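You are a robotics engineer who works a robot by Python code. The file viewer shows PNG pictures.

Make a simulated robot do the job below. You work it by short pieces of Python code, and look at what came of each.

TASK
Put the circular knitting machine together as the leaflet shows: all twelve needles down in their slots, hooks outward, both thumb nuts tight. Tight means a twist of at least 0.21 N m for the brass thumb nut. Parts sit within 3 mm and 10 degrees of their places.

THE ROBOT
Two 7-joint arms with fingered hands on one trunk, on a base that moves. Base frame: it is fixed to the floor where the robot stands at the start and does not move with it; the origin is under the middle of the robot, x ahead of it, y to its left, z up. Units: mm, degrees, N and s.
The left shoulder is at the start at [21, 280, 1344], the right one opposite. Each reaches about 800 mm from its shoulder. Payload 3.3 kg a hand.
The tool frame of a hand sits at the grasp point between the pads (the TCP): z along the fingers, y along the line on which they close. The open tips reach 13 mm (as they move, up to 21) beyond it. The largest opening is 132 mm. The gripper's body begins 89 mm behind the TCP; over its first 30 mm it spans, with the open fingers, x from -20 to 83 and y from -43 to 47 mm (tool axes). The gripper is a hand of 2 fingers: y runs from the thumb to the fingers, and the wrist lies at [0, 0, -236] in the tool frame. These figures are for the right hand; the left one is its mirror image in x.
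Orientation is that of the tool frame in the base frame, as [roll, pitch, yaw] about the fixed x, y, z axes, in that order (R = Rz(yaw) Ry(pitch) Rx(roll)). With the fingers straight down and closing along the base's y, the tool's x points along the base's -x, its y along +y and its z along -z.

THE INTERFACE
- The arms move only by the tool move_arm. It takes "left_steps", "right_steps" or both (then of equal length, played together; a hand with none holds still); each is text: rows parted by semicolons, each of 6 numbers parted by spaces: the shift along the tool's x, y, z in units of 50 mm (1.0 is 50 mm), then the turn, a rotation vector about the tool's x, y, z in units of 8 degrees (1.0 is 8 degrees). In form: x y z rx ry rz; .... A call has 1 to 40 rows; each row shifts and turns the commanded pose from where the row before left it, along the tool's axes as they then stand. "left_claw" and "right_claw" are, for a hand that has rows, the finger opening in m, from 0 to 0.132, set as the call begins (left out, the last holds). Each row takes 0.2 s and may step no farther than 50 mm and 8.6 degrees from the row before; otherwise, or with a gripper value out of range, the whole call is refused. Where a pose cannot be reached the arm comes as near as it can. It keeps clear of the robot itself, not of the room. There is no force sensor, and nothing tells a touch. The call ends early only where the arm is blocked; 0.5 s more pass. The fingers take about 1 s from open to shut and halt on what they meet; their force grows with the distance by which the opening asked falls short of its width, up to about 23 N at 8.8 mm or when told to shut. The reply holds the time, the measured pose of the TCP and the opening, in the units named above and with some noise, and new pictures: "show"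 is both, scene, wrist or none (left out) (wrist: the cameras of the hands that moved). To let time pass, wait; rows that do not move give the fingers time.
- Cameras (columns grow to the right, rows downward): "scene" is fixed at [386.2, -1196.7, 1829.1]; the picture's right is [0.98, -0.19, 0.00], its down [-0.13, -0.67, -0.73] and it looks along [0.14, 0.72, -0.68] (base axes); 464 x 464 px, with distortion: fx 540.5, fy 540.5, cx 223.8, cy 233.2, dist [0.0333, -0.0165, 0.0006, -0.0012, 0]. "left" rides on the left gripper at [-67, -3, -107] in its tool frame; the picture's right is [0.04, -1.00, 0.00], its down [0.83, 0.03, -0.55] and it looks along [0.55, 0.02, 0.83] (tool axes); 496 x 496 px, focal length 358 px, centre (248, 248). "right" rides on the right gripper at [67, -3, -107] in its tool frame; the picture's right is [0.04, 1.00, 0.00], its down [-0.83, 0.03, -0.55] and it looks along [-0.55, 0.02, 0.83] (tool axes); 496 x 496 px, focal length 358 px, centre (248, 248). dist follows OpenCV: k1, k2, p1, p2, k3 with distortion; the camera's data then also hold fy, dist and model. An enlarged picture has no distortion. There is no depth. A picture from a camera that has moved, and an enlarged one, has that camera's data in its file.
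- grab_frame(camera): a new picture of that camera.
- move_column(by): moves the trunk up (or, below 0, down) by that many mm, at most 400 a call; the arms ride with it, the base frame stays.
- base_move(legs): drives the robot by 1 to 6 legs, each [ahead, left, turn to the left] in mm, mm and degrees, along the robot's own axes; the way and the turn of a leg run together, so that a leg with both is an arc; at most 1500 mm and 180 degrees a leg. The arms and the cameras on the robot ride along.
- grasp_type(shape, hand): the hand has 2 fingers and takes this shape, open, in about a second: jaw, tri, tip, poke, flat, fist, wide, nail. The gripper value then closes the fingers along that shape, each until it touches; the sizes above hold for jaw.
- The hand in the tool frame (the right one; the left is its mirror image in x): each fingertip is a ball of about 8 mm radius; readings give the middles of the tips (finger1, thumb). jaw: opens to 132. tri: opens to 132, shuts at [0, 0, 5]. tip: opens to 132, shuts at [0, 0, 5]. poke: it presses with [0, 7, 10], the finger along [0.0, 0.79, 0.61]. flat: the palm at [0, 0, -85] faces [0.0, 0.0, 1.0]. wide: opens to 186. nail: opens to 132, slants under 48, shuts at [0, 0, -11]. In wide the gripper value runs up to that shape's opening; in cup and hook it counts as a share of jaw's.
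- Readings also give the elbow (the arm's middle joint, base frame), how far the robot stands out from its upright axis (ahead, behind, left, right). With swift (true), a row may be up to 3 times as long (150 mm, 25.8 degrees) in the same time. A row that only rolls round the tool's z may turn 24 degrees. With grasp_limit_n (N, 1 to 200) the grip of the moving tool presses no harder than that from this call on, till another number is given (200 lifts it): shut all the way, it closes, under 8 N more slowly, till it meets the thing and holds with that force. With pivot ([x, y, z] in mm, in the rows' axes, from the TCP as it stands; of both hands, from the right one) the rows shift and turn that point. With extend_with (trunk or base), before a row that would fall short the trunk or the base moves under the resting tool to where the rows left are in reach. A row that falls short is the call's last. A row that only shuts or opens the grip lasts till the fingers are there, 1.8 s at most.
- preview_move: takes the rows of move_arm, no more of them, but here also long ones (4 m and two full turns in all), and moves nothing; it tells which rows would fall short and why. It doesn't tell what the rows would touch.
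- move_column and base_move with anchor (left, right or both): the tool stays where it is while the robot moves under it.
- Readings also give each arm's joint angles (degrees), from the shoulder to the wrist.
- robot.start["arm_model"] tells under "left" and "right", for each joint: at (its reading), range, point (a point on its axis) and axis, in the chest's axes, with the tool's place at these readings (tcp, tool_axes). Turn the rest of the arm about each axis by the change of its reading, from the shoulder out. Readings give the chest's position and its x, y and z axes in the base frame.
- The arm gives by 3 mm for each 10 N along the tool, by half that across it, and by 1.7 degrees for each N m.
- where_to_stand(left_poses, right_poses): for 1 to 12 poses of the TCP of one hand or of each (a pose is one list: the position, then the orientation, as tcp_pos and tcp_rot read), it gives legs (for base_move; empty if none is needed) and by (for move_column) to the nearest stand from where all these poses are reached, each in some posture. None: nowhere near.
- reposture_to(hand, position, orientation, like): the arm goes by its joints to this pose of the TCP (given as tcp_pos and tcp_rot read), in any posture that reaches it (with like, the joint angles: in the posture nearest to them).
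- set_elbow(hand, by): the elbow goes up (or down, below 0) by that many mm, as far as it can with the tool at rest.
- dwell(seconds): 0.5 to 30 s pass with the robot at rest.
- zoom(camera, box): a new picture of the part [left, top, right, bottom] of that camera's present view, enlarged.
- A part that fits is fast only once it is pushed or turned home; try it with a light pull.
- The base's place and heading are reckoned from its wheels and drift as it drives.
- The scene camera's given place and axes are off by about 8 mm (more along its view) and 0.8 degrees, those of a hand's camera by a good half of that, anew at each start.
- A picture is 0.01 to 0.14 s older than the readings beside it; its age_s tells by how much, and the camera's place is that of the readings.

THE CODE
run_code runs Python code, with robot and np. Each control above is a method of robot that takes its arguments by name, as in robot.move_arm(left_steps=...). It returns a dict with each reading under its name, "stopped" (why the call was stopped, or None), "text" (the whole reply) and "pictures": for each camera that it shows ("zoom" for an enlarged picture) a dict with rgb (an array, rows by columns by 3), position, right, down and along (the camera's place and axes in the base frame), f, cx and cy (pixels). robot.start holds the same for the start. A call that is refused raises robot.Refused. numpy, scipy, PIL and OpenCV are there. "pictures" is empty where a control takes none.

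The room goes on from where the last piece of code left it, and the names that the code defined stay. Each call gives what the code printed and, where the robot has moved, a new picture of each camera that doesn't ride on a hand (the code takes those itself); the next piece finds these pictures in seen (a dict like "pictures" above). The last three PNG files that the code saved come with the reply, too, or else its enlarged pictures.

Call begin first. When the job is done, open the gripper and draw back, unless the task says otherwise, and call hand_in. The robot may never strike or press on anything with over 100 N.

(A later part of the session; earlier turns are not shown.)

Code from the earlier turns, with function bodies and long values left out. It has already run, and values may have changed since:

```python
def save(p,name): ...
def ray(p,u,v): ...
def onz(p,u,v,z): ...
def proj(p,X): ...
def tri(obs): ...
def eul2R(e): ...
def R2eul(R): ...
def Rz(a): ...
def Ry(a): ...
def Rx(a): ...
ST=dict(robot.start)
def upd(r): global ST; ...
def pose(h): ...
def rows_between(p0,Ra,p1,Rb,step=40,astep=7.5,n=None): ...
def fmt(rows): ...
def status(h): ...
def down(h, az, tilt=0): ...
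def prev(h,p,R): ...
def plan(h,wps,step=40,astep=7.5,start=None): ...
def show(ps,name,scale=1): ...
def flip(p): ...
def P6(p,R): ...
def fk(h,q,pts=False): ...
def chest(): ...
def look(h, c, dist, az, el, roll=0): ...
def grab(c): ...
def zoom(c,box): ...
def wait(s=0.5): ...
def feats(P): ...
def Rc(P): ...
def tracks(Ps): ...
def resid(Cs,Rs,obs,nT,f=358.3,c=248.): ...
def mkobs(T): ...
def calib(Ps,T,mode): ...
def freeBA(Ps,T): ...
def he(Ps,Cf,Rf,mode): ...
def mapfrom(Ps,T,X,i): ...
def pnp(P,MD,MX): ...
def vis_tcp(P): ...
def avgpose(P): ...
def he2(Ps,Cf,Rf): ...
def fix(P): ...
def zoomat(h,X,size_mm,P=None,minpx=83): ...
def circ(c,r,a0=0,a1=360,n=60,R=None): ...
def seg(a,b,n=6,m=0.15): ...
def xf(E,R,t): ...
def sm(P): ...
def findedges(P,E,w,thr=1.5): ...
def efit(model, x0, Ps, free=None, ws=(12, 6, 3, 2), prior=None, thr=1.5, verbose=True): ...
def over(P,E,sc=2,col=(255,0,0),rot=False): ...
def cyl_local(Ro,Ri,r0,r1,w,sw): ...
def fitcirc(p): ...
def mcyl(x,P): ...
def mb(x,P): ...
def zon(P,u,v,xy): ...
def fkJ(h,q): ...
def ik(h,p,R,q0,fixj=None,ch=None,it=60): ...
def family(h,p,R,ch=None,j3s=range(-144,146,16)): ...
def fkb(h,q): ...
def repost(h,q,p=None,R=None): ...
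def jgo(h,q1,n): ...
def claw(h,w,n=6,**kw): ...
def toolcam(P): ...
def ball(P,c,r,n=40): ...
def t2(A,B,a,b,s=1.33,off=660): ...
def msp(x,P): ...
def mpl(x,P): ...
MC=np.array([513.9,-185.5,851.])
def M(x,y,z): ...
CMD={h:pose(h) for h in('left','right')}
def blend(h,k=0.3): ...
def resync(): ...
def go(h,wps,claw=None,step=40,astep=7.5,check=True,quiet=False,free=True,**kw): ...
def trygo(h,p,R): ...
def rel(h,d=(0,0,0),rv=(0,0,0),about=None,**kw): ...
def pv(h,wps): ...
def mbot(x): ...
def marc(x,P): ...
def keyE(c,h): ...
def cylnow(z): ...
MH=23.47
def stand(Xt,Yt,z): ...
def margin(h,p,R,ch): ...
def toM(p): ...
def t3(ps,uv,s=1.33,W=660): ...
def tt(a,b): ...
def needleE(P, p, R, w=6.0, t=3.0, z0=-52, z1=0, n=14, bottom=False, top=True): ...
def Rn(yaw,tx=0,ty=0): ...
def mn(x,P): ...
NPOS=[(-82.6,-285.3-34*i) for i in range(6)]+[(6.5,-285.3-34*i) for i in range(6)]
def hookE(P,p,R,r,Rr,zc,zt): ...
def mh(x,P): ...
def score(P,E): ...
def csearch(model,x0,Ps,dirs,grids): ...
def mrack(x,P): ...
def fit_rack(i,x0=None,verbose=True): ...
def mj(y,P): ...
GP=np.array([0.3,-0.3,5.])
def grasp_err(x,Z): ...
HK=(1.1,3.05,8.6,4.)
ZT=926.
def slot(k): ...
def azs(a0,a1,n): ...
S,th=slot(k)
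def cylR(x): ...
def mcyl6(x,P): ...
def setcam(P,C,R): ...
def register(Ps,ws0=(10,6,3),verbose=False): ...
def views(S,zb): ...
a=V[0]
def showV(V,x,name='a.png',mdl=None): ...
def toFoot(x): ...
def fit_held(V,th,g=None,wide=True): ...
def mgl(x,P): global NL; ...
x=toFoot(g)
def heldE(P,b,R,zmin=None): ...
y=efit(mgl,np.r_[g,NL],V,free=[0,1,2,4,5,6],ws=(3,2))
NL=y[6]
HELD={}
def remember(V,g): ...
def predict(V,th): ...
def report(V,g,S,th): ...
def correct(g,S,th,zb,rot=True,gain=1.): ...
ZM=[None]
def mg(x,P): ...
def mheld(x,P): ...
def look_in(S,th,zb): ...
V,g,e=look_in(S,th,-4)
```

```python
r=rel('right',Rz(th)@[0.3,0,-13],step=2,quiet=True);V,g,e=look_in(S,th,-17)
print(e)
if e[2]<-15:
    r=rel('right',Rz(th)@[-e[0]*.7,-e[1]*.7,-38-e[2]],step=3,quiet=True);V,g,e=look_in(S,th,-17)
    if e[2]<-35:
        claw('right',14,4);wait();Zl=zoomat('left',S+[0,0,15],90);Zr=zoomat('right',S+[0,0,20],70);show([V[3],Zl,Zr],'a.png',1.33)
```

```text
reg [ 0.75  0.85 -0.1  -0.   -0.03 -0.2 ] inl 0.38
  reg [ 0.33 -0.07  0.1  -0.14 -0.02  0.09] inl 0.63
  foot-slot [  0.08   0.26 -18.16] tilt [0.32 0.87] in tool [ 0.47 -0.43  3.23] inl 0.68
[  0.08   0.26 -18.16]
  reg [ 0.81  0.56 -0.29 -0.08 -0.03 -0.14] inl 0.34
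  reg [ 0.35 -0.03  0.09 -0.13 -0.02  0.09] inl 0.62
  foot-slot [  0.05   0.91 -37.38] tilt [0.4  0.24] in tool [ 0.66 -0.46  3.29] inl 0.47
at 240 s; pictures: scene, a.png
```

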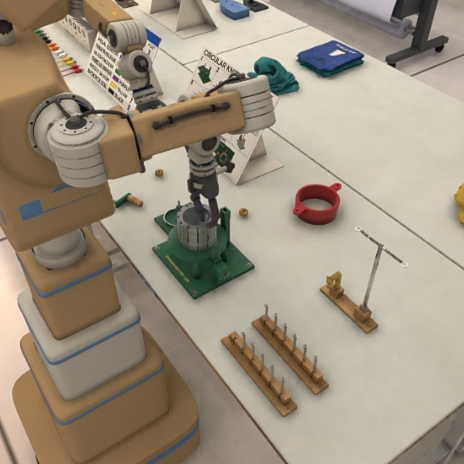

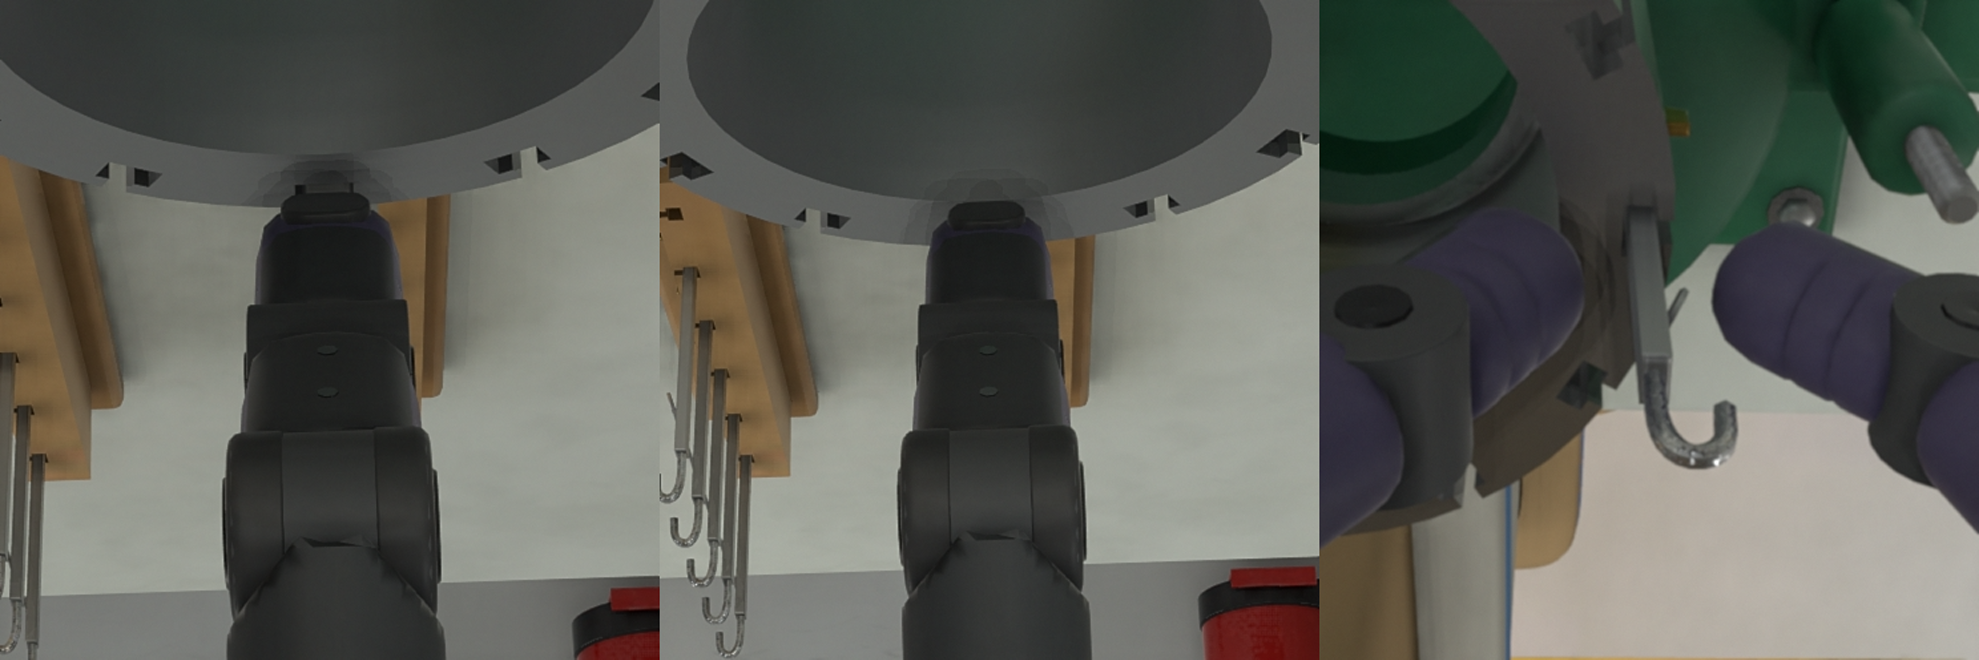

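```python
claw('right',30,3)
r=rel('right',[0,0,62],step=15,quiet=True,free=True)
def mseat(x,P):
    R=Rn(*x[3:6]);return np.vstack([needleE(P,x[:3],R,6.05,3.,z0=-26),hookE(P,x[:3],R,*HK)])
def seated(k,V=None):
    S,th=slot(k)
    if V is None:
        PL=grab('left');c=zoomat('left',np.r_[MC[:2],ZT+15],125,PL);d=zoomat('left',S+[0,0,25],70,PL);V,_=register([c,d])
    x0=np.r_[S+[0,0,32],th,0,0];B=np.zeros((6,6));B[:3,:3]=Rz(th).T;B[3:,3:]=np.eye(3)
    x=csearch(mseat,x0,V[1:],B[[0,1,2]],[[-.6,0,.6],[-.6,-.3,0,.3,.6],np.arange(-5,12,.3)])
    x=efit(mseat,x,V[1:],free=[0,1,2,4,5],ws=(3,2),prior=[.3,.3,5,1,.5,.5],verbose=False);print('slot',k,'shank top over cylinder',Rz(-th)@(x[:3]-S),'inl %.2f'%efit.inl);return x,V
x,VL=seated(9);show([VL[0],over(VL[1],mseat(x,VL[1]),1),grab('right')],'a.png',1.33)
```

```text
slot 9 shank top over cylinder [ 0.08 -0.14 30.28] inl 0.84
at 243 s; pictures: scene, a.png
```

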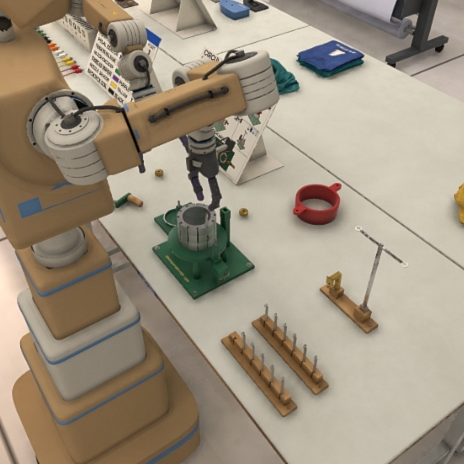

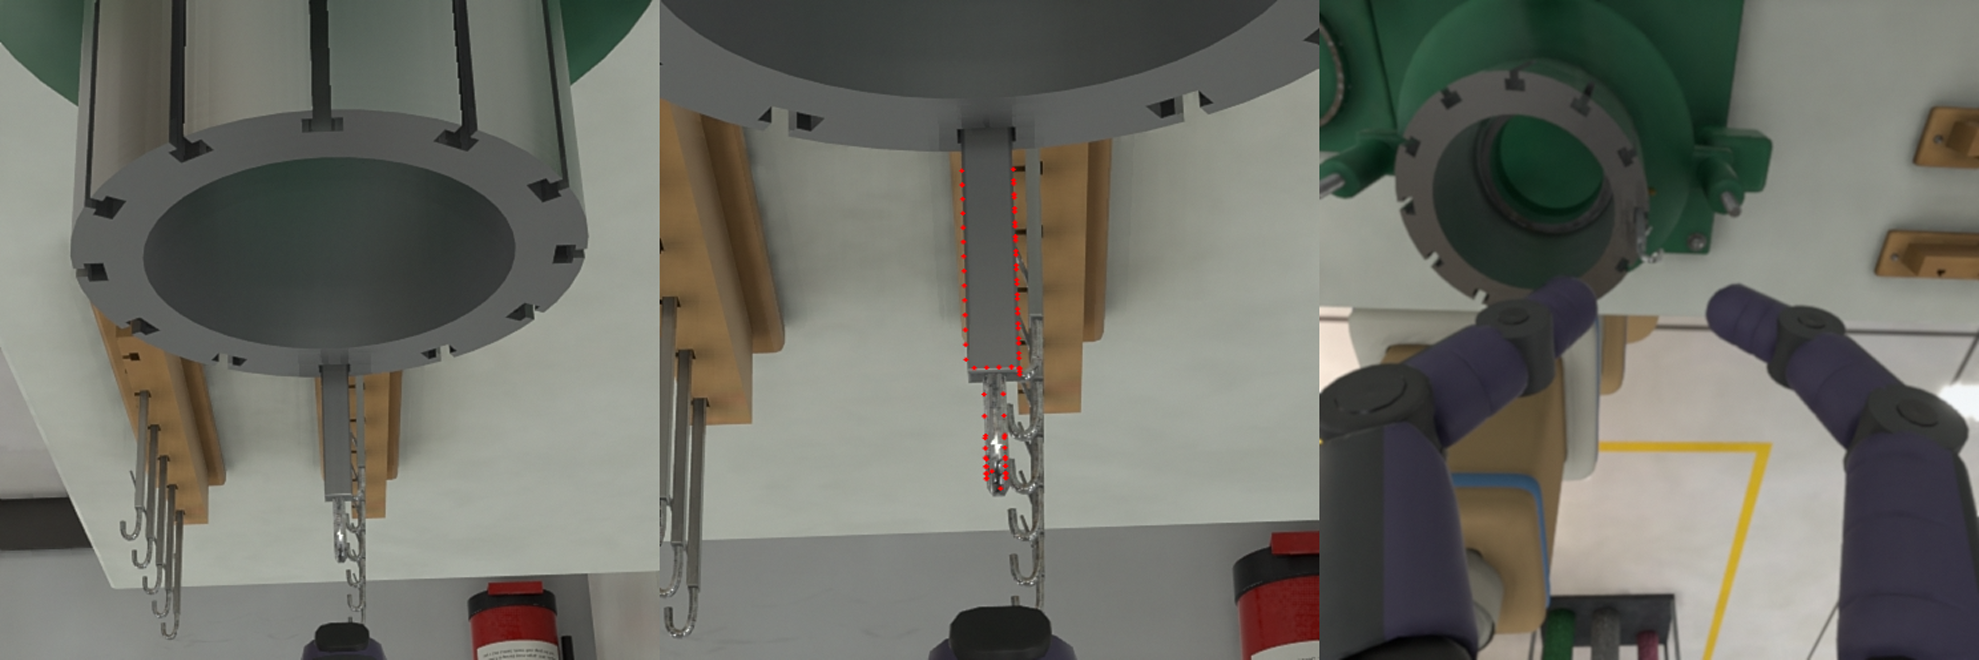

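```python
class Halt(Exception): pass
def must(r):
    if r is None or r['stopped']: raise Halt('move failed')
    return r
AZ=[203.47]
def turnpath(p0,p1,a0,a1):
    n=max(1,int(np.ceil(abs(a1-a0)/100)));return [(np.array(p0)+(np.array(p1)-np.array(p0))*t,down('right',a0+(a1-a0)*t)) for t in np.linspace(0,1,n+1)[1:]]
def register(Ps,ws0=(10,6,3),verbose=False):
    Ps=[Ps[0]]+[setcam(P,Ps[0]['position'],Rc(Ps[0])) for P in Ps[1:]]
    x0=np.r_[MC[:2],ZT,MH,0,0]
    x=efit(mcyl6,x0,Ps[:1],free=[0,1,2],ws=ws0,verbose=False)
    x=efit(mcyl6,x,Ps,ws=(3,2),prior=[3,3,3,.3,.06,.06],verbose=False)
    if np.abs(x-x0)[:3].max()>3 or efit.inl<0.2: print('  REG?',x-x0,'inl %.2f'%efit.inl)
    G=cylR(x0)@cylR(x).T;C=G@(Ps[0]['position']-x[:3])+x0[:3];R=G@Rc(Ps[0]);out=[]
    for P in Ps:
        Q=setcam(P,C,R);Q['tp']=G@(Ps[0]['tp']-x[:3])+x0[:3];Q['tR']=G@Ps[0]['tR'];out.append(Q)
    return out,x-x0
LOG={}
def pick(i,azp=113.47):
    p=CMD['right'][0];mid=M(-20,-200,1020);am=(AZ[0]+azp)/2
    if toM(p)[1]>-150: must(go('right',[([*p[:2],max(p[2],1010)],None)]+turnpath([*p[:2],max(p[2],1010)],mid,AZ[0],am),quiet=True,claw=30));AZ[0]=am
    must(go('right',turnpath(CMD['right'][0],M(*NPOS[i],925),AZ[0],azp)+[(M(*NPOS[i],875),None,25)],quiet=True,claw=30));AZ[0]=azp;wait()
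    x,Z=fit_rack(i,verbose=False);e=grasp_err(x,Z);print(' rack',i,toM(x[:3]),x[5],'inl %.2f'%efit.inl);LOG['pick']=[over(Z,mrack(x,Z),1)]
    if efit.inl<0.4 or np.linalg.norm(e[:2])>5: raise Halt('rack fit')
    must(rel('right',e,step=12,quiet=True));wait()
    for it in range(3):
        x,Z=fit_rack(i,x,verbose=False);e=grasp_err(x,Z);et=Z['tR'].T@e;print('  grasp err',et,'inl %.2f'%efit.inl)
        if np.linalg.norm(e)>4 or efit.inl<0.4: LOG['pick'].append(over(Z,mrack(x,Z),1));raise Halt('grasp fit')
        if abs(et[0])<0.8 and abs(et[1])<0.6 and abs(et[2])<1.6: break
        must(rel('right',e*0.8,quiet=True));wait()
    LOG['pick'].append(over(Z,mrack(x,Z),1))
    claw('right',8,4);claw('right',0,6,grasp_limit_n=12)
    must(rel('right',[0,0,36],step=4,quiet=True));LOG['pick'].append(zoomat('right',x[:3]+[0,0,6],80)['rgb'])
def carry(k,az):
    S,th=slot(k);p=CMD['right'][0];mid=M(-20,-170,1030);am=(AZ[0]+az)/2
    must(go('right',[([*p[:2],935],None,25)]+turnpath([*p[:2],935],mid,AZ[0],am),quiet=True));AZ[0]=am
    must(go('right',turnpath(mid,[*S[:2],1042],am,az)+[([*S[:2],992],None,15)],quiet=True));AZ[0]=az;wait()
def align(k):
    S,th=slot(k);ZM[0]=None
    V=views(S,10);g=fit_held(V,th);e=report(V,g,S,th);LOG['V']=(V,g);remember(V,g)
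    if efit.inl<0.45 or np.linalg.norm(HELD['p']-[.4,-.4,4.3])>3: raise Halt('held fit')
    for it in range(6):
        zb=3.5 if it==0 else 2.
        correct(g,S,th,zb,rot=np.abs(g[4:6]).max()>0.4);wait();V,g,e=look_in(S,th,zb);LOG['V']=(V,g)
        if efit.inl<0.42: raise Halt('held fit 2')
        remember(V,g)
        if abs(e[0])<0.3 and abs(e[1])<0.35 and np.abs(g[4:6]).max()<0.7 and e[2]<4.2: return e
    raise Halt('no convergence')
def insert(k,e):
    S,th=slot(k);R=Rz(th)
    def chk(V,g,zexp):
        LOG['V']=(V,g);a=V[0];d=a['tR'].T@(g[:3]-a['tp'])-HELD['p'];dR=np.degrees(np.linalg.norm(np.cross(a['tR'].T@Rn(*g[3:6])[:,2],HELD['R'][:,2])))
        if np.linalg.norm(d)>1.0 or dR>2.5 or toFoot(g)[2]-ZT>zexp: raise Halt('not going in: %s %.1f'%(d,dR))
    must(rel('right',R@[-e[0]*.5,-e[1]*.5,-4.5-e[2]],step=1.5,quiet=True));V,g,e=look_in(S,th,-4);chk(V,g,-3)
    must(rel('right',R@[-e[0]*.6,-e[1]*.6,-13],step=2,quiet=True));V,g,e=look_in(S,th,-17);chk(V,g,-15)
    must(rel('right',R@[-e[0]*.6,-e[1]*.6,-37-e[2]],step=3,quiet=True))
    claw('right',14,4);claw('right',30,3)
    must(rel('right',[0,0,66],step=15,quiet=True,free=True))
    x,VL=seated(k);LOG['done']=[VL[0]['rgb'],over(VL[1],mseat(x,VL[1]),1)]
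    if abs(x[2]-ZT-30.3)>1.2: raise Halt('not seated')
def cycle(i,k,az,azp=113.47):
    LOG.clear()
    try:
        pick(i,azp);carry(k,az);e=align(k);insert(k,e);print('OK',i,k,ST['clock'],ST['right_joint angles']);ok=True
    except Halt as ex: print('HALT',ex);ok=False
    if 'pick' in LOG: show(LOG['pick']+LOG.get('done',[]),'p%d.png'%k,0.8)
    if 'V' in LOG and not ok: showV(LOG['V'][0],toFoot(LOG['V'][1]),'v.png')
    return ok
cycle(1,10,MH+300-90)
```

```text
rack 1 [ -82.09 -318.92  848.  ] 1.085221223134047 inl 0.81
  grasp err [-0.96  0.07  0.32] inl 0.70
  grasp err [ 1.09 -0.09 -0.52] inl 0.73
  grasp err [ 0.2   0.25 -0.37] inl 0.70
  foot-slot [-2.29  0.95  9.19] tilt [0.09 3.25] in tool [ 0.11 -0.23  4.57] inl 0.72
  foot-slot [0.44 0.22 3.96] tilt [-0.02 -0.03] in tool [ 0.17 -0.21  4.5 ] inl 0.71
  foot-slot [-0.54 -0.23  1.63] tilt [-0.07 -0.02] in tool [ 0.15 -0.22  4.5 ] inl 0.69
  foot-slot [-0.53 -0.23  1.62] tilt [-0.06 -0.04] in tool [ 0.13 -0.22  4.53] inl 0.70
  foot-slot [0.35 0.14 2.33] tilt [-0.05 -0.02] in tool [ 0.17 -0.23  4.5 ] inl 0.72
  foot-slot [0.28 0.07 2.04] tilt [-0.07  0.  ] in tool [ 0.23 -0.23  4.42] inl 0.72
  foot-slot [ 0.02 -0.09 -5.1 ] tilt [0.12 0.03] in tool [ 0.12 -0.22  4.8 ] inl 0.70
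  foot-slot [ -0.01  -0.46 -18.17] tilt [ 0.11 -0.01] in tool [ 0.18 -0.21  4.8 ] inl 0.69
slot 10 shank top over cylinder [ 0.4  -0.04 30.56] inl 0.91
OK 1 10 277.9 [106.3, 11.7, -115.8, 108.9, -67.2, 6.3, -115.0]
at 278 s; pictures: scene, p10.png
```

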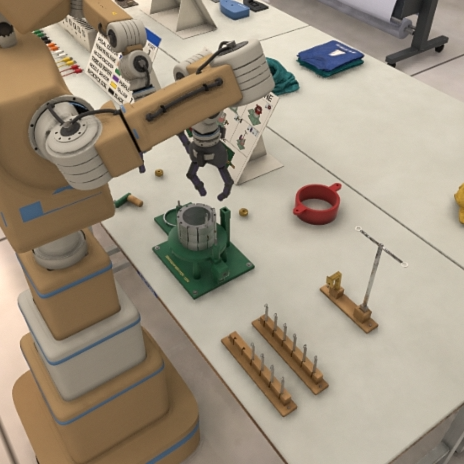

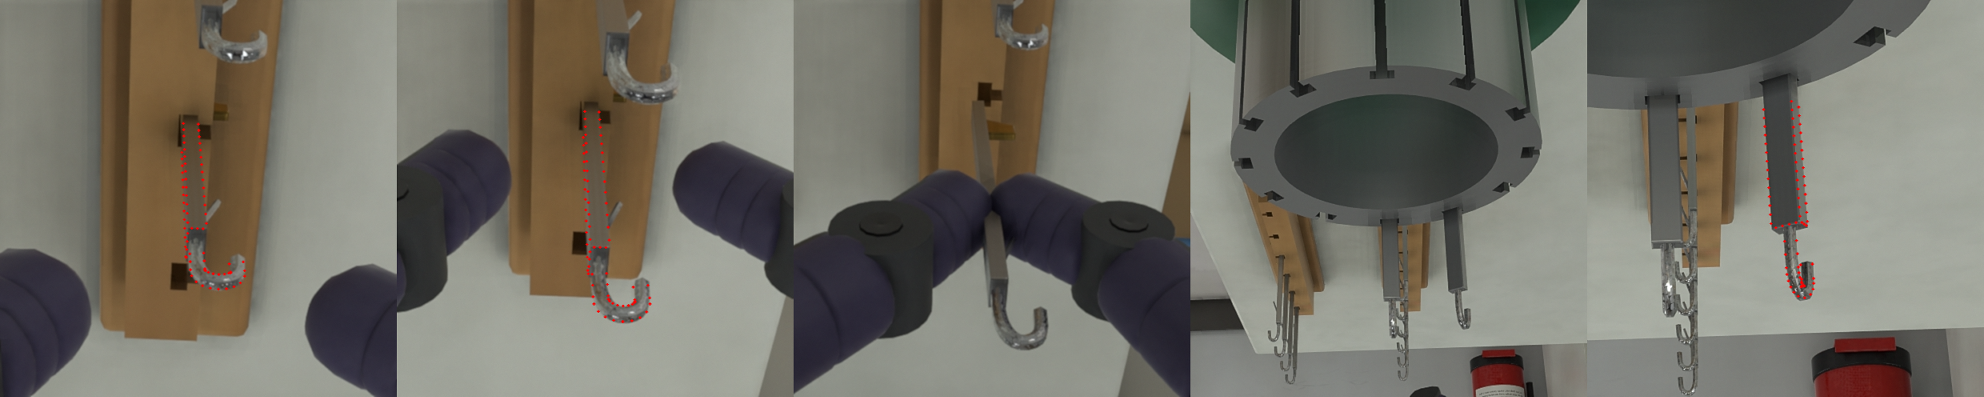

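```python
def align(k):
    S,th=slot(k);ZM[0]=None
    V=views(S,10);g=fit_held(V,th);e=report(V,g,S,th);LOG['V']=(V,g);remember(V,g)
    if efit.inl<0.45 or np.linalg.norm(HELD['p']-[.4,-.4,4.3])>3: raise Halt('held fit')
    for it in range(8):
        zb=3.5 if it==0 else 2.2
        correct(g,S,th,zb,rot=np.abs(g[4:6]).max()>0.4,gain=1 if it==0 else 0.7);wait();V,g,e=look_in(S,th,zb);LOG['V']=(V,g)
        if efit.inl<0.42: raise Halt('held fit 2')
        remember(V,g)
        if abs(e[0])<0.35 and abs(e[1])<0.4 and np.abs(g[4:6]).max()<0.7 and e[2]<4.2: return e
    raise Halt('no convergence')
ok=cycle(2,8,MH+240-90) and cycle(3,11,MH+330-90)
```

```text
rack 2 [ -83.01 -352.73  848.  ] 0.9942193388031475 inl 0.68
  grasp err [0.53 0.18 0.41] inl 0.77
  foot-slot [-3.92  0.81  7.85] tilt [-0.55  2.92] in tool [ 1.   -0.64  4.59] inl 0.69
  foot-slot [-0.93  0.42  3.93] tilt [0.02 0.05] in tool [ 0.95 -0.61  4.61] inl 0.69
  foot-slot [0.97 0.02 2.68] tilt [0.07 0.03] in tool [ 0.96 -0.64  4.65] inl 0.66
  foot-slot [0.97 0.02 2.69] tilt [0.09 0.01] in tool [ 0.94 -0.65  4.66] inl 0.66
  foot-slot [-0.51 -0.89  2.31] tilt [0.08 0.07] in tool [ 0.98 -0.64  4.58] inl 0.66
  foot-slot [-0.32  0.02  2.01] tilt [0.05 0.05] in tool [ 0.93 -0.62  4.61] inl 0.67
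  foot-slot [ 0.01  0.49 -4.49] tilt [ 0.01 -0.09] in tool [ 0.89 -0.62  4.76] inl 0.67
  foot-slot [  0.25  -0.33 -17.37] tilt [-0.18  0.27] in tool [ 0.93 -0.62  4.57] inl 0.67
slot 8 shank top over cylinder [ 0.18 -0.59 30.79] inl 0.87
OK 2 8 312.6 [103.8, 13.2, -112.4, 118.2, -69.4, 4.0, -47.6]
 rack 3 [ -82.93 -387.01  848.  ] 1.0710791677284377 inl 0.78
  grasp err [-1.37  1.27  1.67] inl 0.68
  grasp err [-0.46 -0.49  0.05] inl 0.69
  foot-slot [-2.69 -0.04  9.67] tilt [-0.27  2.95] in tool [ 0.34 -0.62  3.72] inl 0.71
  foot-slot [-0.38  0.81  3.96] tilt [ 0.26 -0.  ] in tool [ 0.37 -0.61  3.77] inl 0.70
  foot-slot [-0.57 -0.16  2.62] tilt [ 0.25 -0.04] in tool [ 0.37 -0.63  3.76] inl 0.69
  foot-slot [-0.24  0.02  2.21] tilt [0.31 0.  ] in tool [ 0.38 -0.62  3.76] inl 0.69
  foot-slot [-0.13  0.09 -4.82] tilt [0.33 0.  ] in tool [ 0.31 -0.61  3.98] inl 0.70
  foot-slot [ -0.03   0.24 -17.69] tilt [ 0.16 -0.07] in tool [ 0.39 -0.63  3.75] inl 0.69
slot 11 shank top over cylinder [ 0.06 -0.4  31.06] inl 0.82
OK 3 11 347.1 [106.6, 10.0, -116.9, 104.9, -64.3, 6.6, -147.1]
at 347 s; pictures: scene, p8.png, p11.png
```

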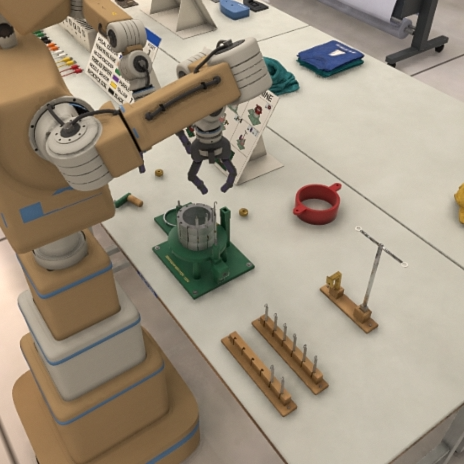

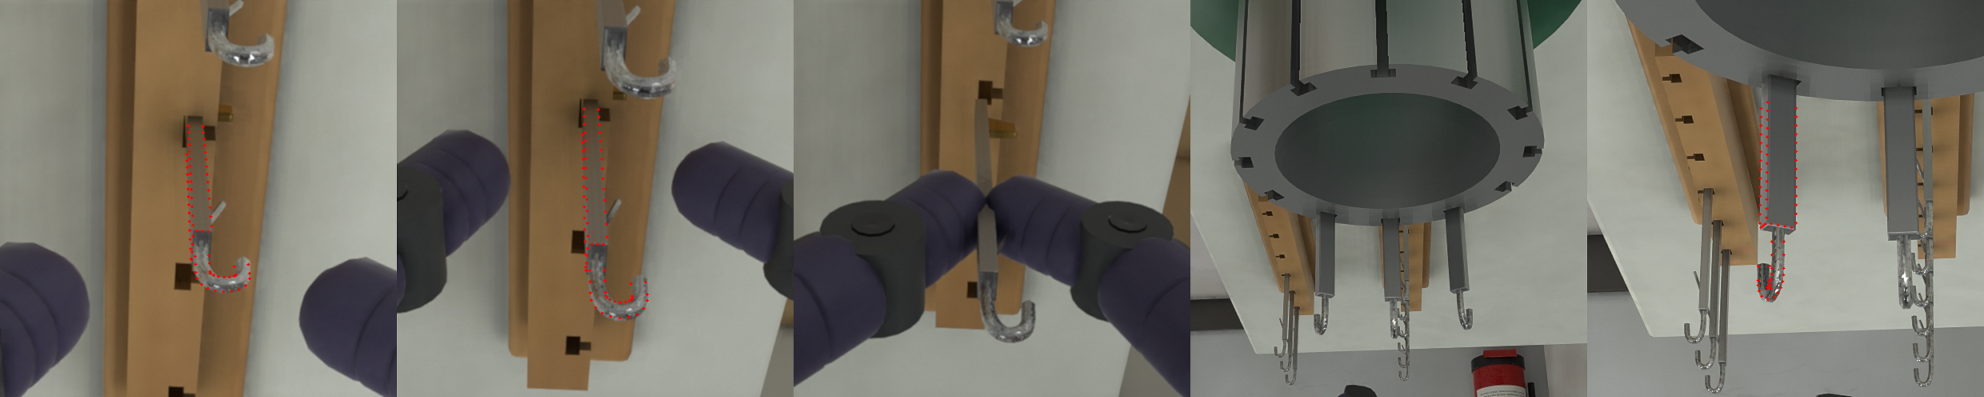

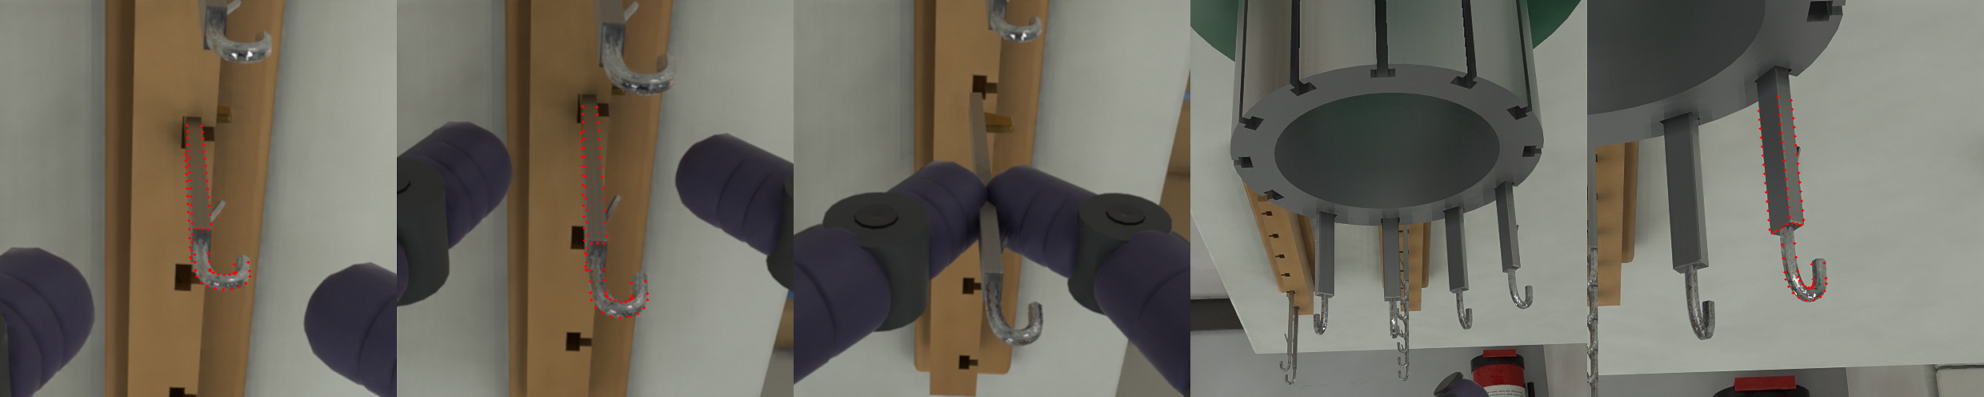

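```python
ok=cycle(4,7,MH+210-90) and cycle(5,0,MH+90,azp=MH-90)
```

```text
rack 4 [ -82.5  -421.01  848.  ] 0.9502118568955343 inl 0.70
  grasp err [ 0.32 -0.15  1.2 ] inl 0.56
  foot-slot [-2.38 -1.61  9.02] tilt [0.18 2.55] in tool [ 0.54 -0.23  5.02] inl 0.64
  foot-slot [0.74 1.4  3.3 ] tilt [ 0.28 -0.06] in tool [ 0.48 -0.24  5.1 ] inl 0.62
  foot-slot [-0.11  0.89  2.77] tilt [0.18 0.02] in tool [ 0.58 -0.2   5.14] inl 0.60
  foot-slot [-0.53 -0.01  1.75] tilt [ 0.23 -0.01] in tool [ 0.56 -0.23  5.05] inl 0.60
  foot-slot [-0.52 -0.    1.75] tilt [ 0.3  -0.07] in tool [ 0.42 -0.23  5.12] inl 0.61
  foot-slot [0.45 0.39 2.47] tilt [ 0.27 -0.01] in tool [ 0.5  -0.23  5.09] inl 0.60
  foot-slot [-0.44 -0.14  2.25] tilt [ 0.27 -0.07] in tool [ 0.46 -0.21  5.09] inl 0.61
  foot-slot [0.64 0.2  1.98] tilt [ 0.28 -0.06] in tool [ 0.42 -0.2   5.17] inl 0.60
  foot-slot [-0.13 -0.28  1.72] tilt [ 0.3  -0.04] in tool [ 0.45 -0.22  5.14] inl 0.64
  foot-slot [ 0.33 -0.45 -4.04] tilt [0.27 0.04] in tool [ 0.64 -0.25  5.53] inl 0.63
  foot-slot [  0.38  -0.22 -17.16] tilt [ 0.58 -0.1 ] in tool [ 0.65 -0.26  5.5 ] inl 0.65
slot 7 shank top over cylinder [ 0.04 -0.28 30.58] inl 0.81
OK 4 7 383.8 [102.8, 12.1, -108.8, 119.6, -70.7, 5.0, -14.7]
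 rack 5 [ -83.59 -454.43  848.  ] 1.1052934337832063 inl 0.83
  grasp err [ 0.65 -0.52 -0.97] inl 0.65
  foot-slot [ 2.59 -0.98  9.26] tilt [-0.07 -2.5 ] in tool [0.93 0.15 3.66] inl 0.65
  foot-slot [-0.75  0.05  3.17] tilt [0.16 0.2 ] in tool [0.95 0.1  3.66] inl 0.65
  foot-slot [-0.71  0.49  2.5 ] tilt [0.16 0.2 ] in tool [0.95 0.11 3.65] inl 0.64
  foot-slot [0.01 0.17 2.12] tilt [0.17 0.2 ] in tool [0.95 0.11 3.68] inl 0.69
  foot-slot [ 0.28 -0.22 -3.01] tilt [0.79 0.2 ] in tool [1.88 0.03 2.09] inl 0.70
HALT not going in: [ 0.93 -0.08 -1.59] 0.6
at 414 s; pictures: scene, p7.png, p0.png, v.png
```

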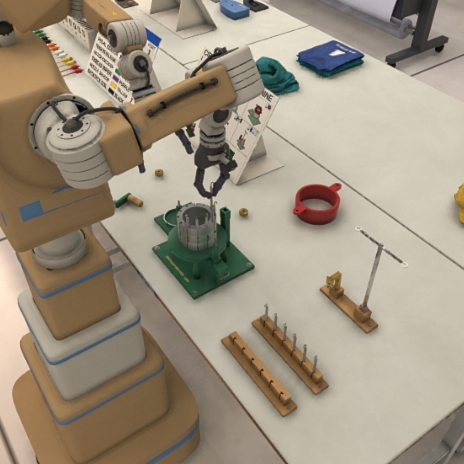

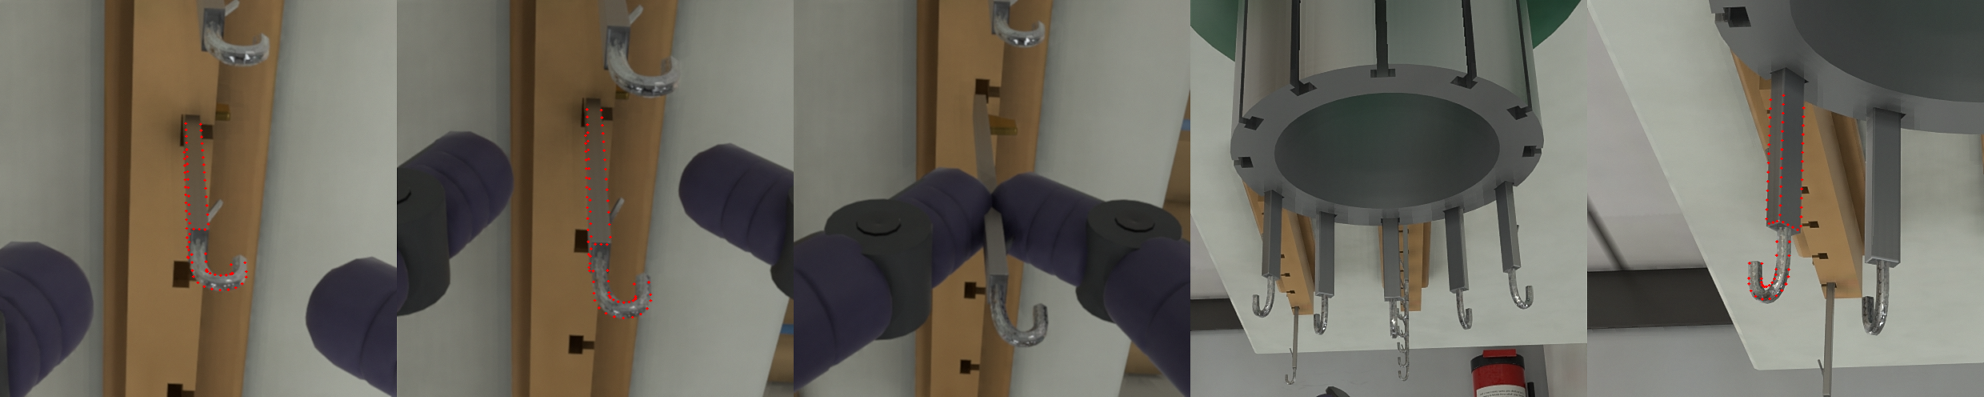

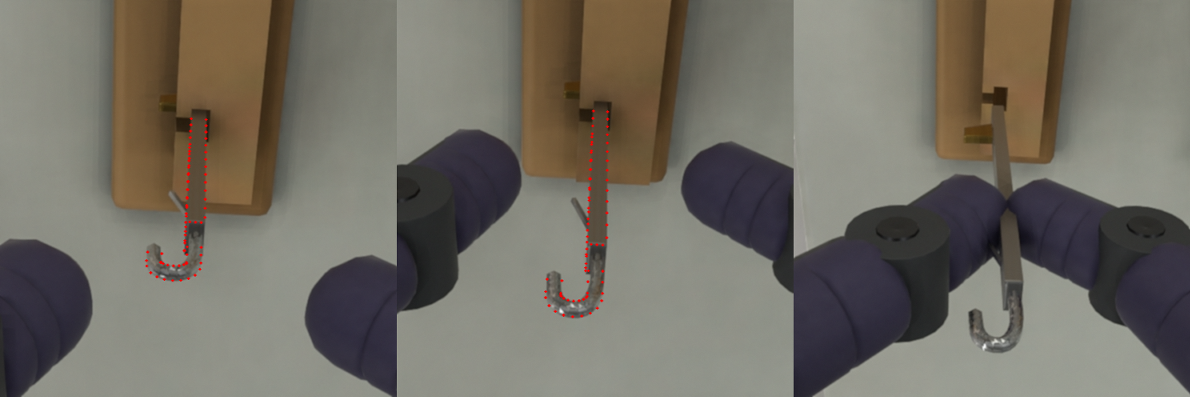

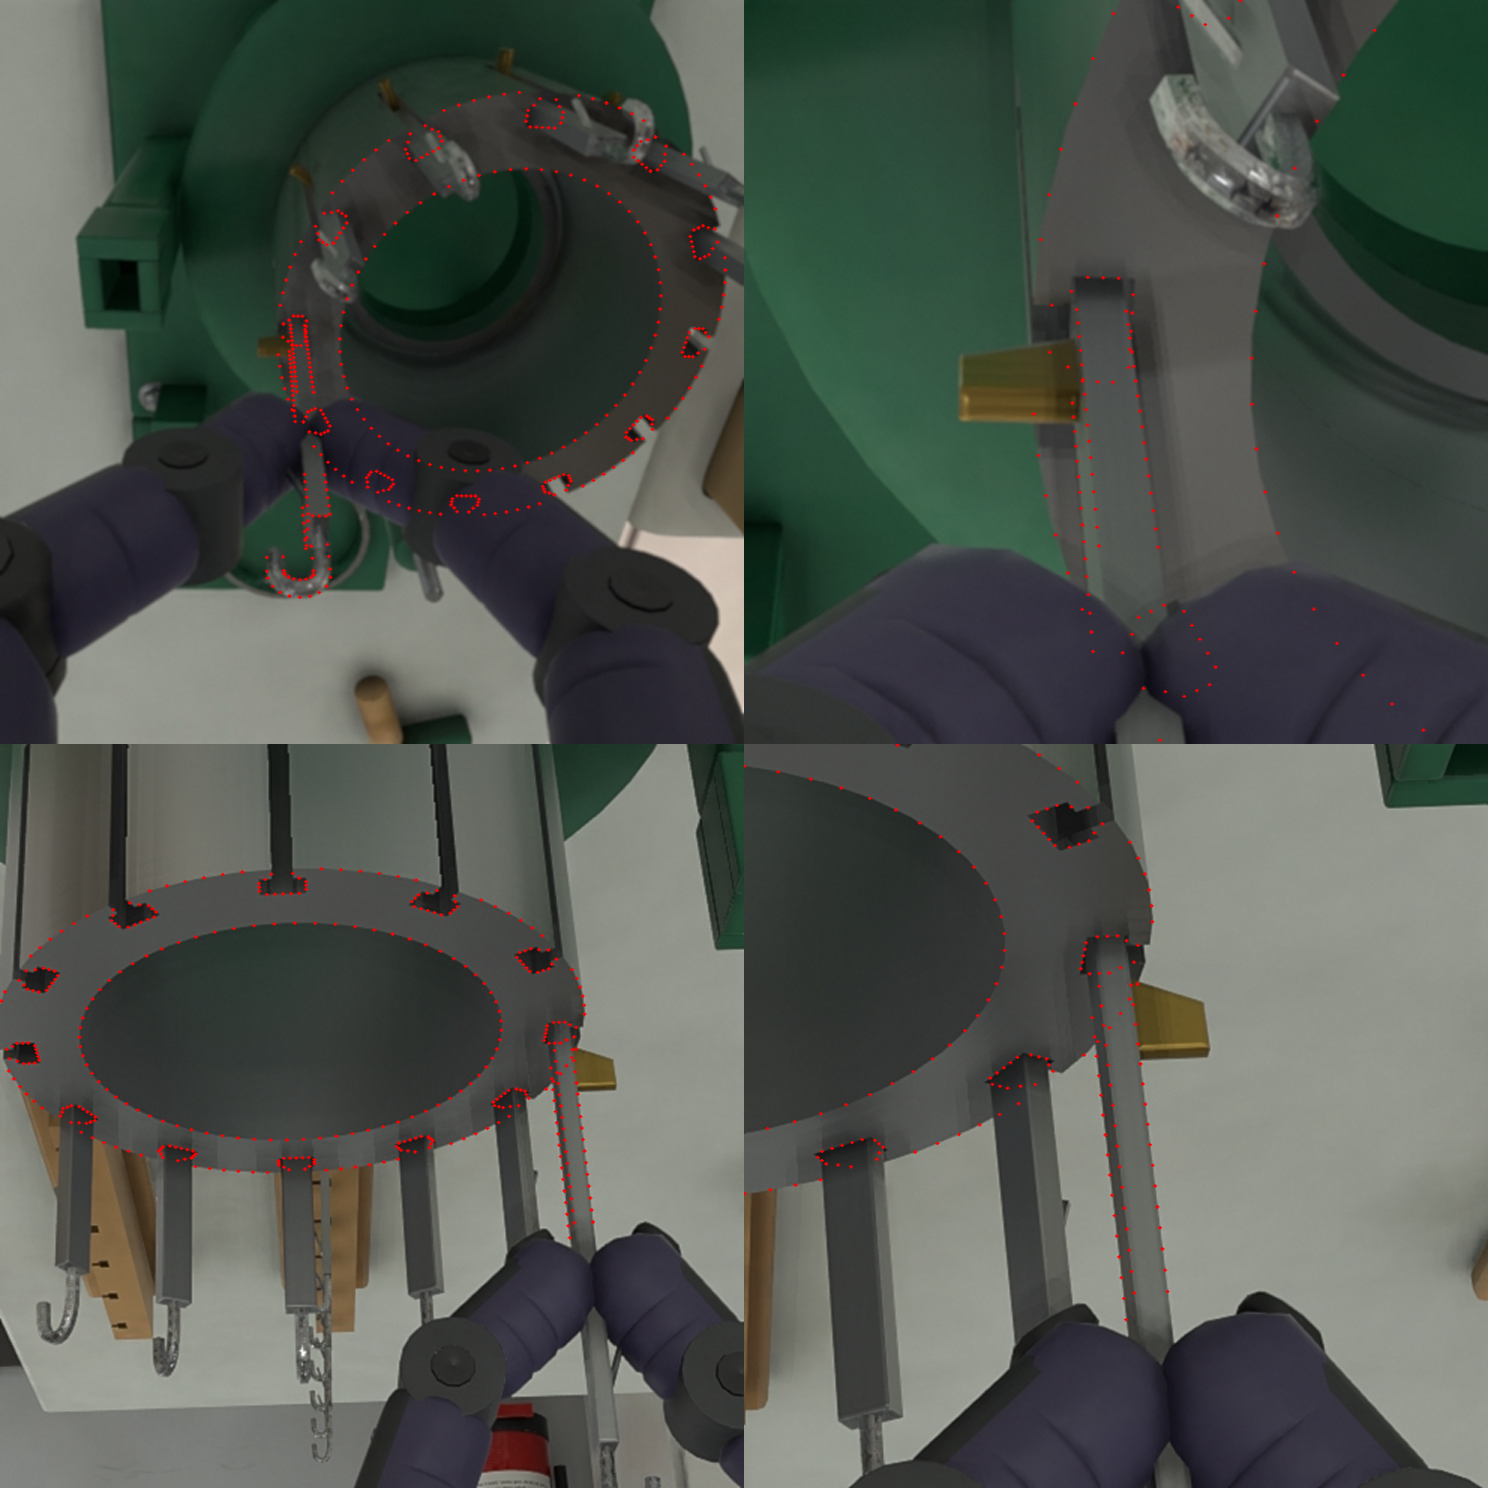

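```python
def look_in(S,th,zb):
    V=views(S,zb);g=predict(V,th);zf=toFoot(g)[2]-ZT;ZM[0]=None if zf>0 else 2-zf
    g=efit(mg,g,V,free=[0,1,2,4,5],ws=(4,3,2),prior=None if zf>0 else [.15,.15,.15,1,.3,.3],verbose=False);e=report(V,g,S,th);return V,g,e
def insert(k,e,first=True):
    S,th=slot(k);R=Rz(th)
    def chk(V,g,zexp):
        LOG['V']=(V,g);a=V[0];d=a['tR'].T@(g[:3]-a['tp'])-HELD['p'];dR=np.degrees(np.linalg.norm(np.cross(a['tR'].T@Rn(*g[3:6])[:,2],HELD['R'][:,2])))
        if np.linalg.norm(d)>1.0 or dR>2.5 or toFoot(g)[2]-ZT>zexp or efit.inl<0.45: raise Halt('not going in: %s %.1f'%(d,dR))
    if first: must(rel('right',R@[-e[0]*.5,-e[1]*.5,-4.5-e[2]],step=1.5,quiet=True))
    V,g,e=look_in(S,th,-4);chk(V,g,-3)
    must(rel('right',R@[-e[0]*.6,-e[1]*.6,-13],step=2,quiet=True));V,g,e=look_in(S,th,-17);chk(V,g,-15)
    must(rel('right',R@[-e[0]*.6,-e[1]*.6,-37-e[2]],step=3,quiet=True))
    claw('right',14,4);claw('right',30,3)
    must(rel('right',[0,0,66],step=15,quiet=True,free=True))
    x,VL=seated(k);LOG['done']=[VL[0]['rgb'],over(VL[1],mseat(x,VL[1]),1)]
    if abs(x[2]-ZT-30.6)>1.2: raise Halt('not seated')
try: insert(0,None,False);show(LOG['done'],'a.png',1.5)
except Halt as ex: print(ex);showV(LOG['V'][0],toFoot(LOG['V'][1]),'v.png')
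```

```text
foot-slot [ 0.33 -0.48 -4.43] tilt [-0.16  0.03] in tool [1.25 0.06 3.54] inl 0.70
  foot-slot [  1.    -5.43 -17.54] tilt [-3.7   0.83] in tool [ 3.3  -0.32  3.52] inl 0.53
not going in: [ 2.35 -0.43 -0.16] 3.9
at 416 s; pictures: scene, v.png
```

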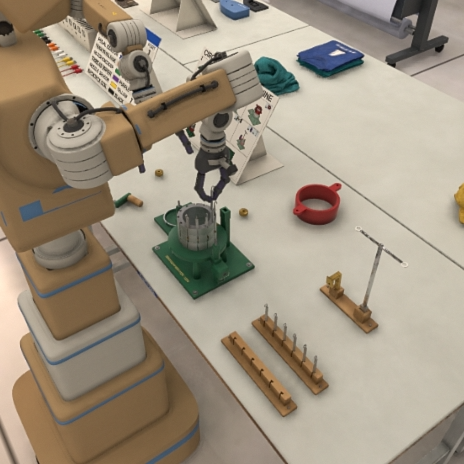

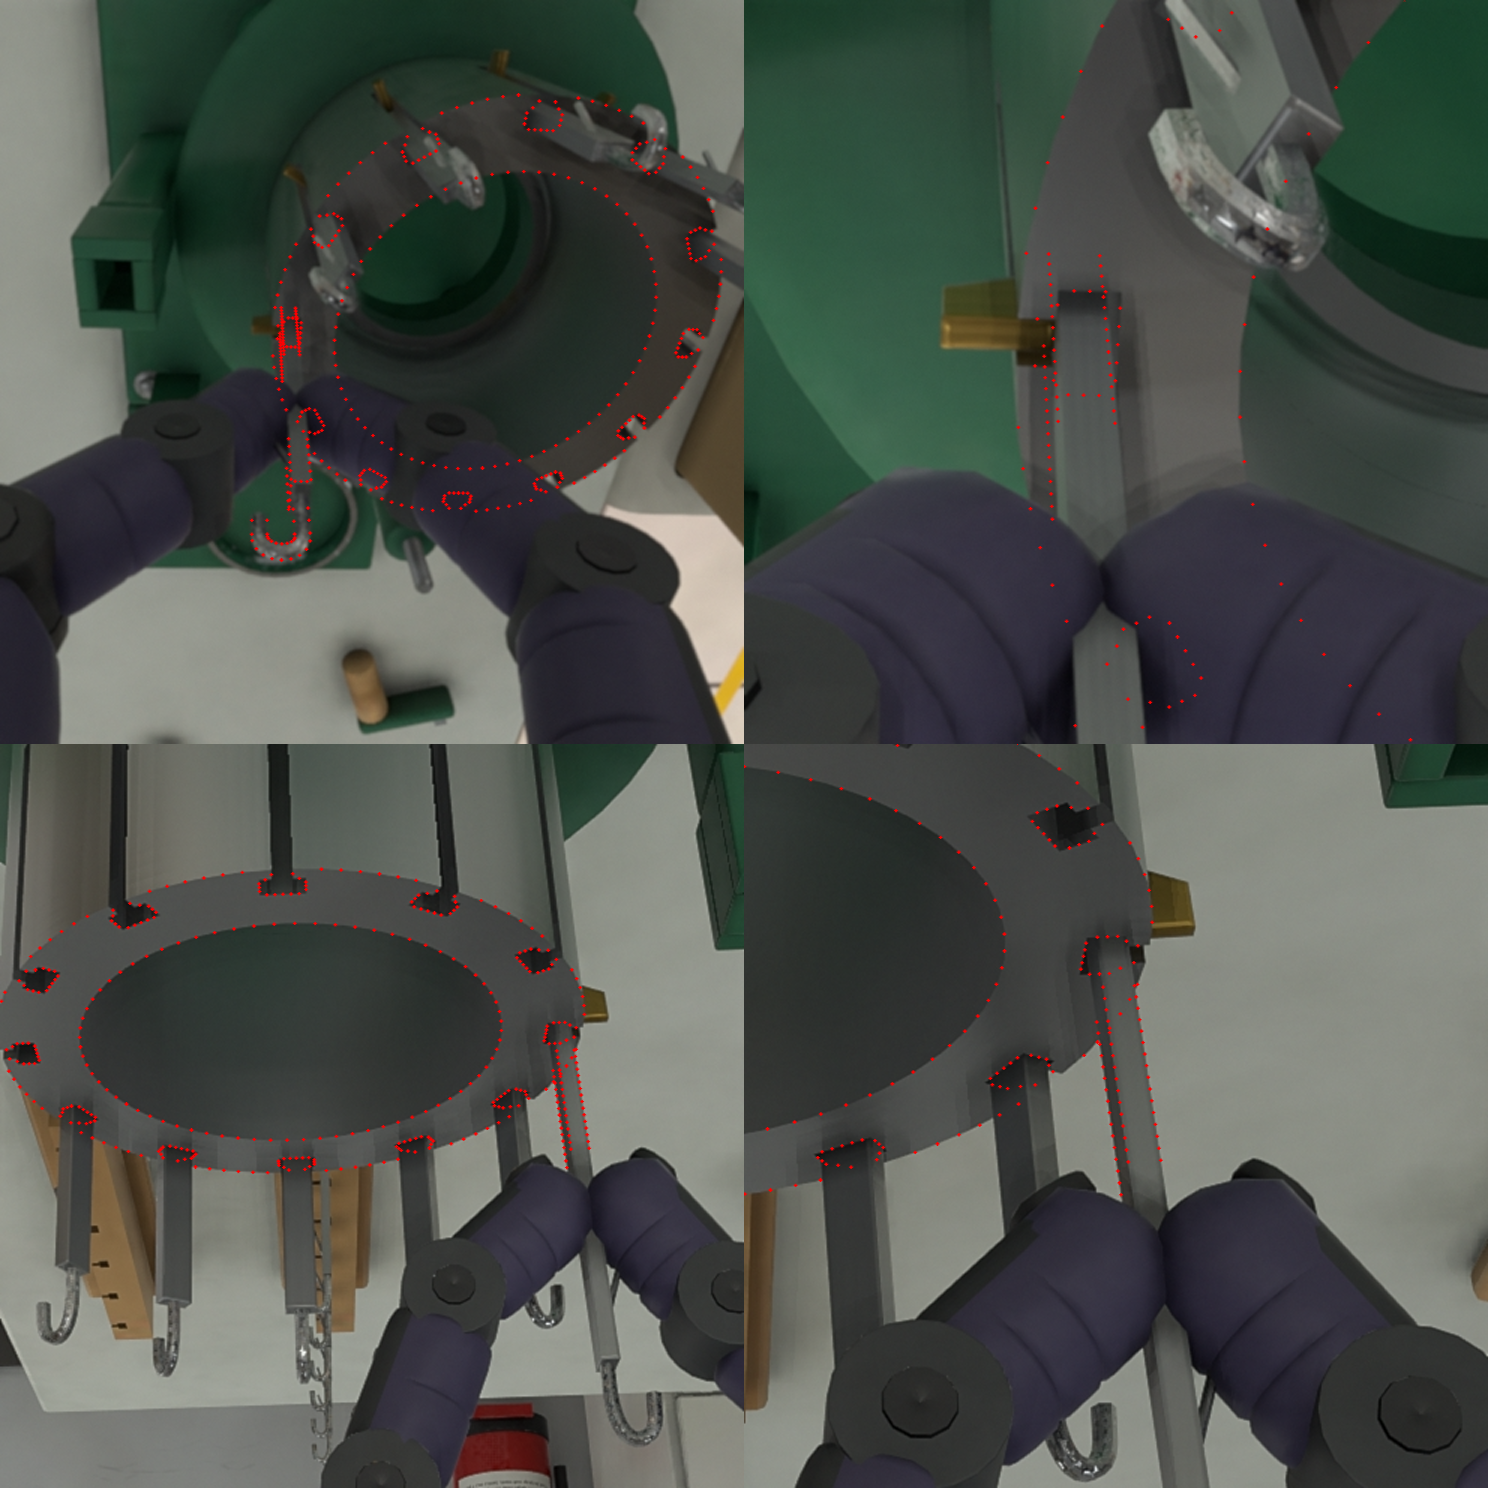

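```python
def look_slip(S,th,zb):
    V=views(S,zb);g0=predict(V,th);zf=toFoot(g0)[2]-ZT;ZM[0]=max(2-zf,2)
    g=csearch(mg,g0,V[:1],np.eye(6)[[2]],[np.arange(-1,8,.4)])
    g=efit(mg,g,V[:1],free=[2],ws=(3,2),verbose=False);LOG['V']=(V,g);e=Rz(-th)@(toFoot(g)[:3]-S);slip=g[2]-g0[2]
    print('  in: foot-slot',e,'slip %.2f inl %.2f'%(slip,efit.inl))
    if abs(slip)>1.0 or efit.inl<0.35 or e[2]>zb+1.6: raise Halt('not going in')
    return e
def insert(k,e,stage=0):
    S,th=slot(k);R=Rz(th)
    if stage<1:
        must(rel('right',R@[-e[0]*.5,-e[1]*.5,-5-e[2]],step=1.5,quiet=True));e=look_slip(S,th,-5)
        must(rel('right',R@[-e[0]*.6,-e[1]*.6,-17.5-e[2]],step=2,quiet=True))
    e=look_slip(S,th,-17)
    must(rel('right',R@[-e[0]*.6,-e[1]*.6,-37-e[2]],step=3,quiet=True))
    claw('right',14,4);claw('right',30,3)
    must(rel('right',[0,0,66],step=15,quiet=True,free=True))
    x,VL=seated(k);LOG['done']=[VL[0]['rgb'],over(VL[1],mseat(x,VL[1]),1)]
    if abs(x[2]-ZT-30.6)>1.2: raise Halt('not seated')
try: insert(0,None,1);show(LOG['done'],'a.png',1.5)
except Halt as ex: print(ex);showV(LOG['V'][0],toFoot(LOG['V'][1]),'v.png')
```

```text
in: foot-slot [  1.15   0.45 -17.89] slip -0.12 inl 0.31
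not going in
at 416 s; pictures: v.png
```

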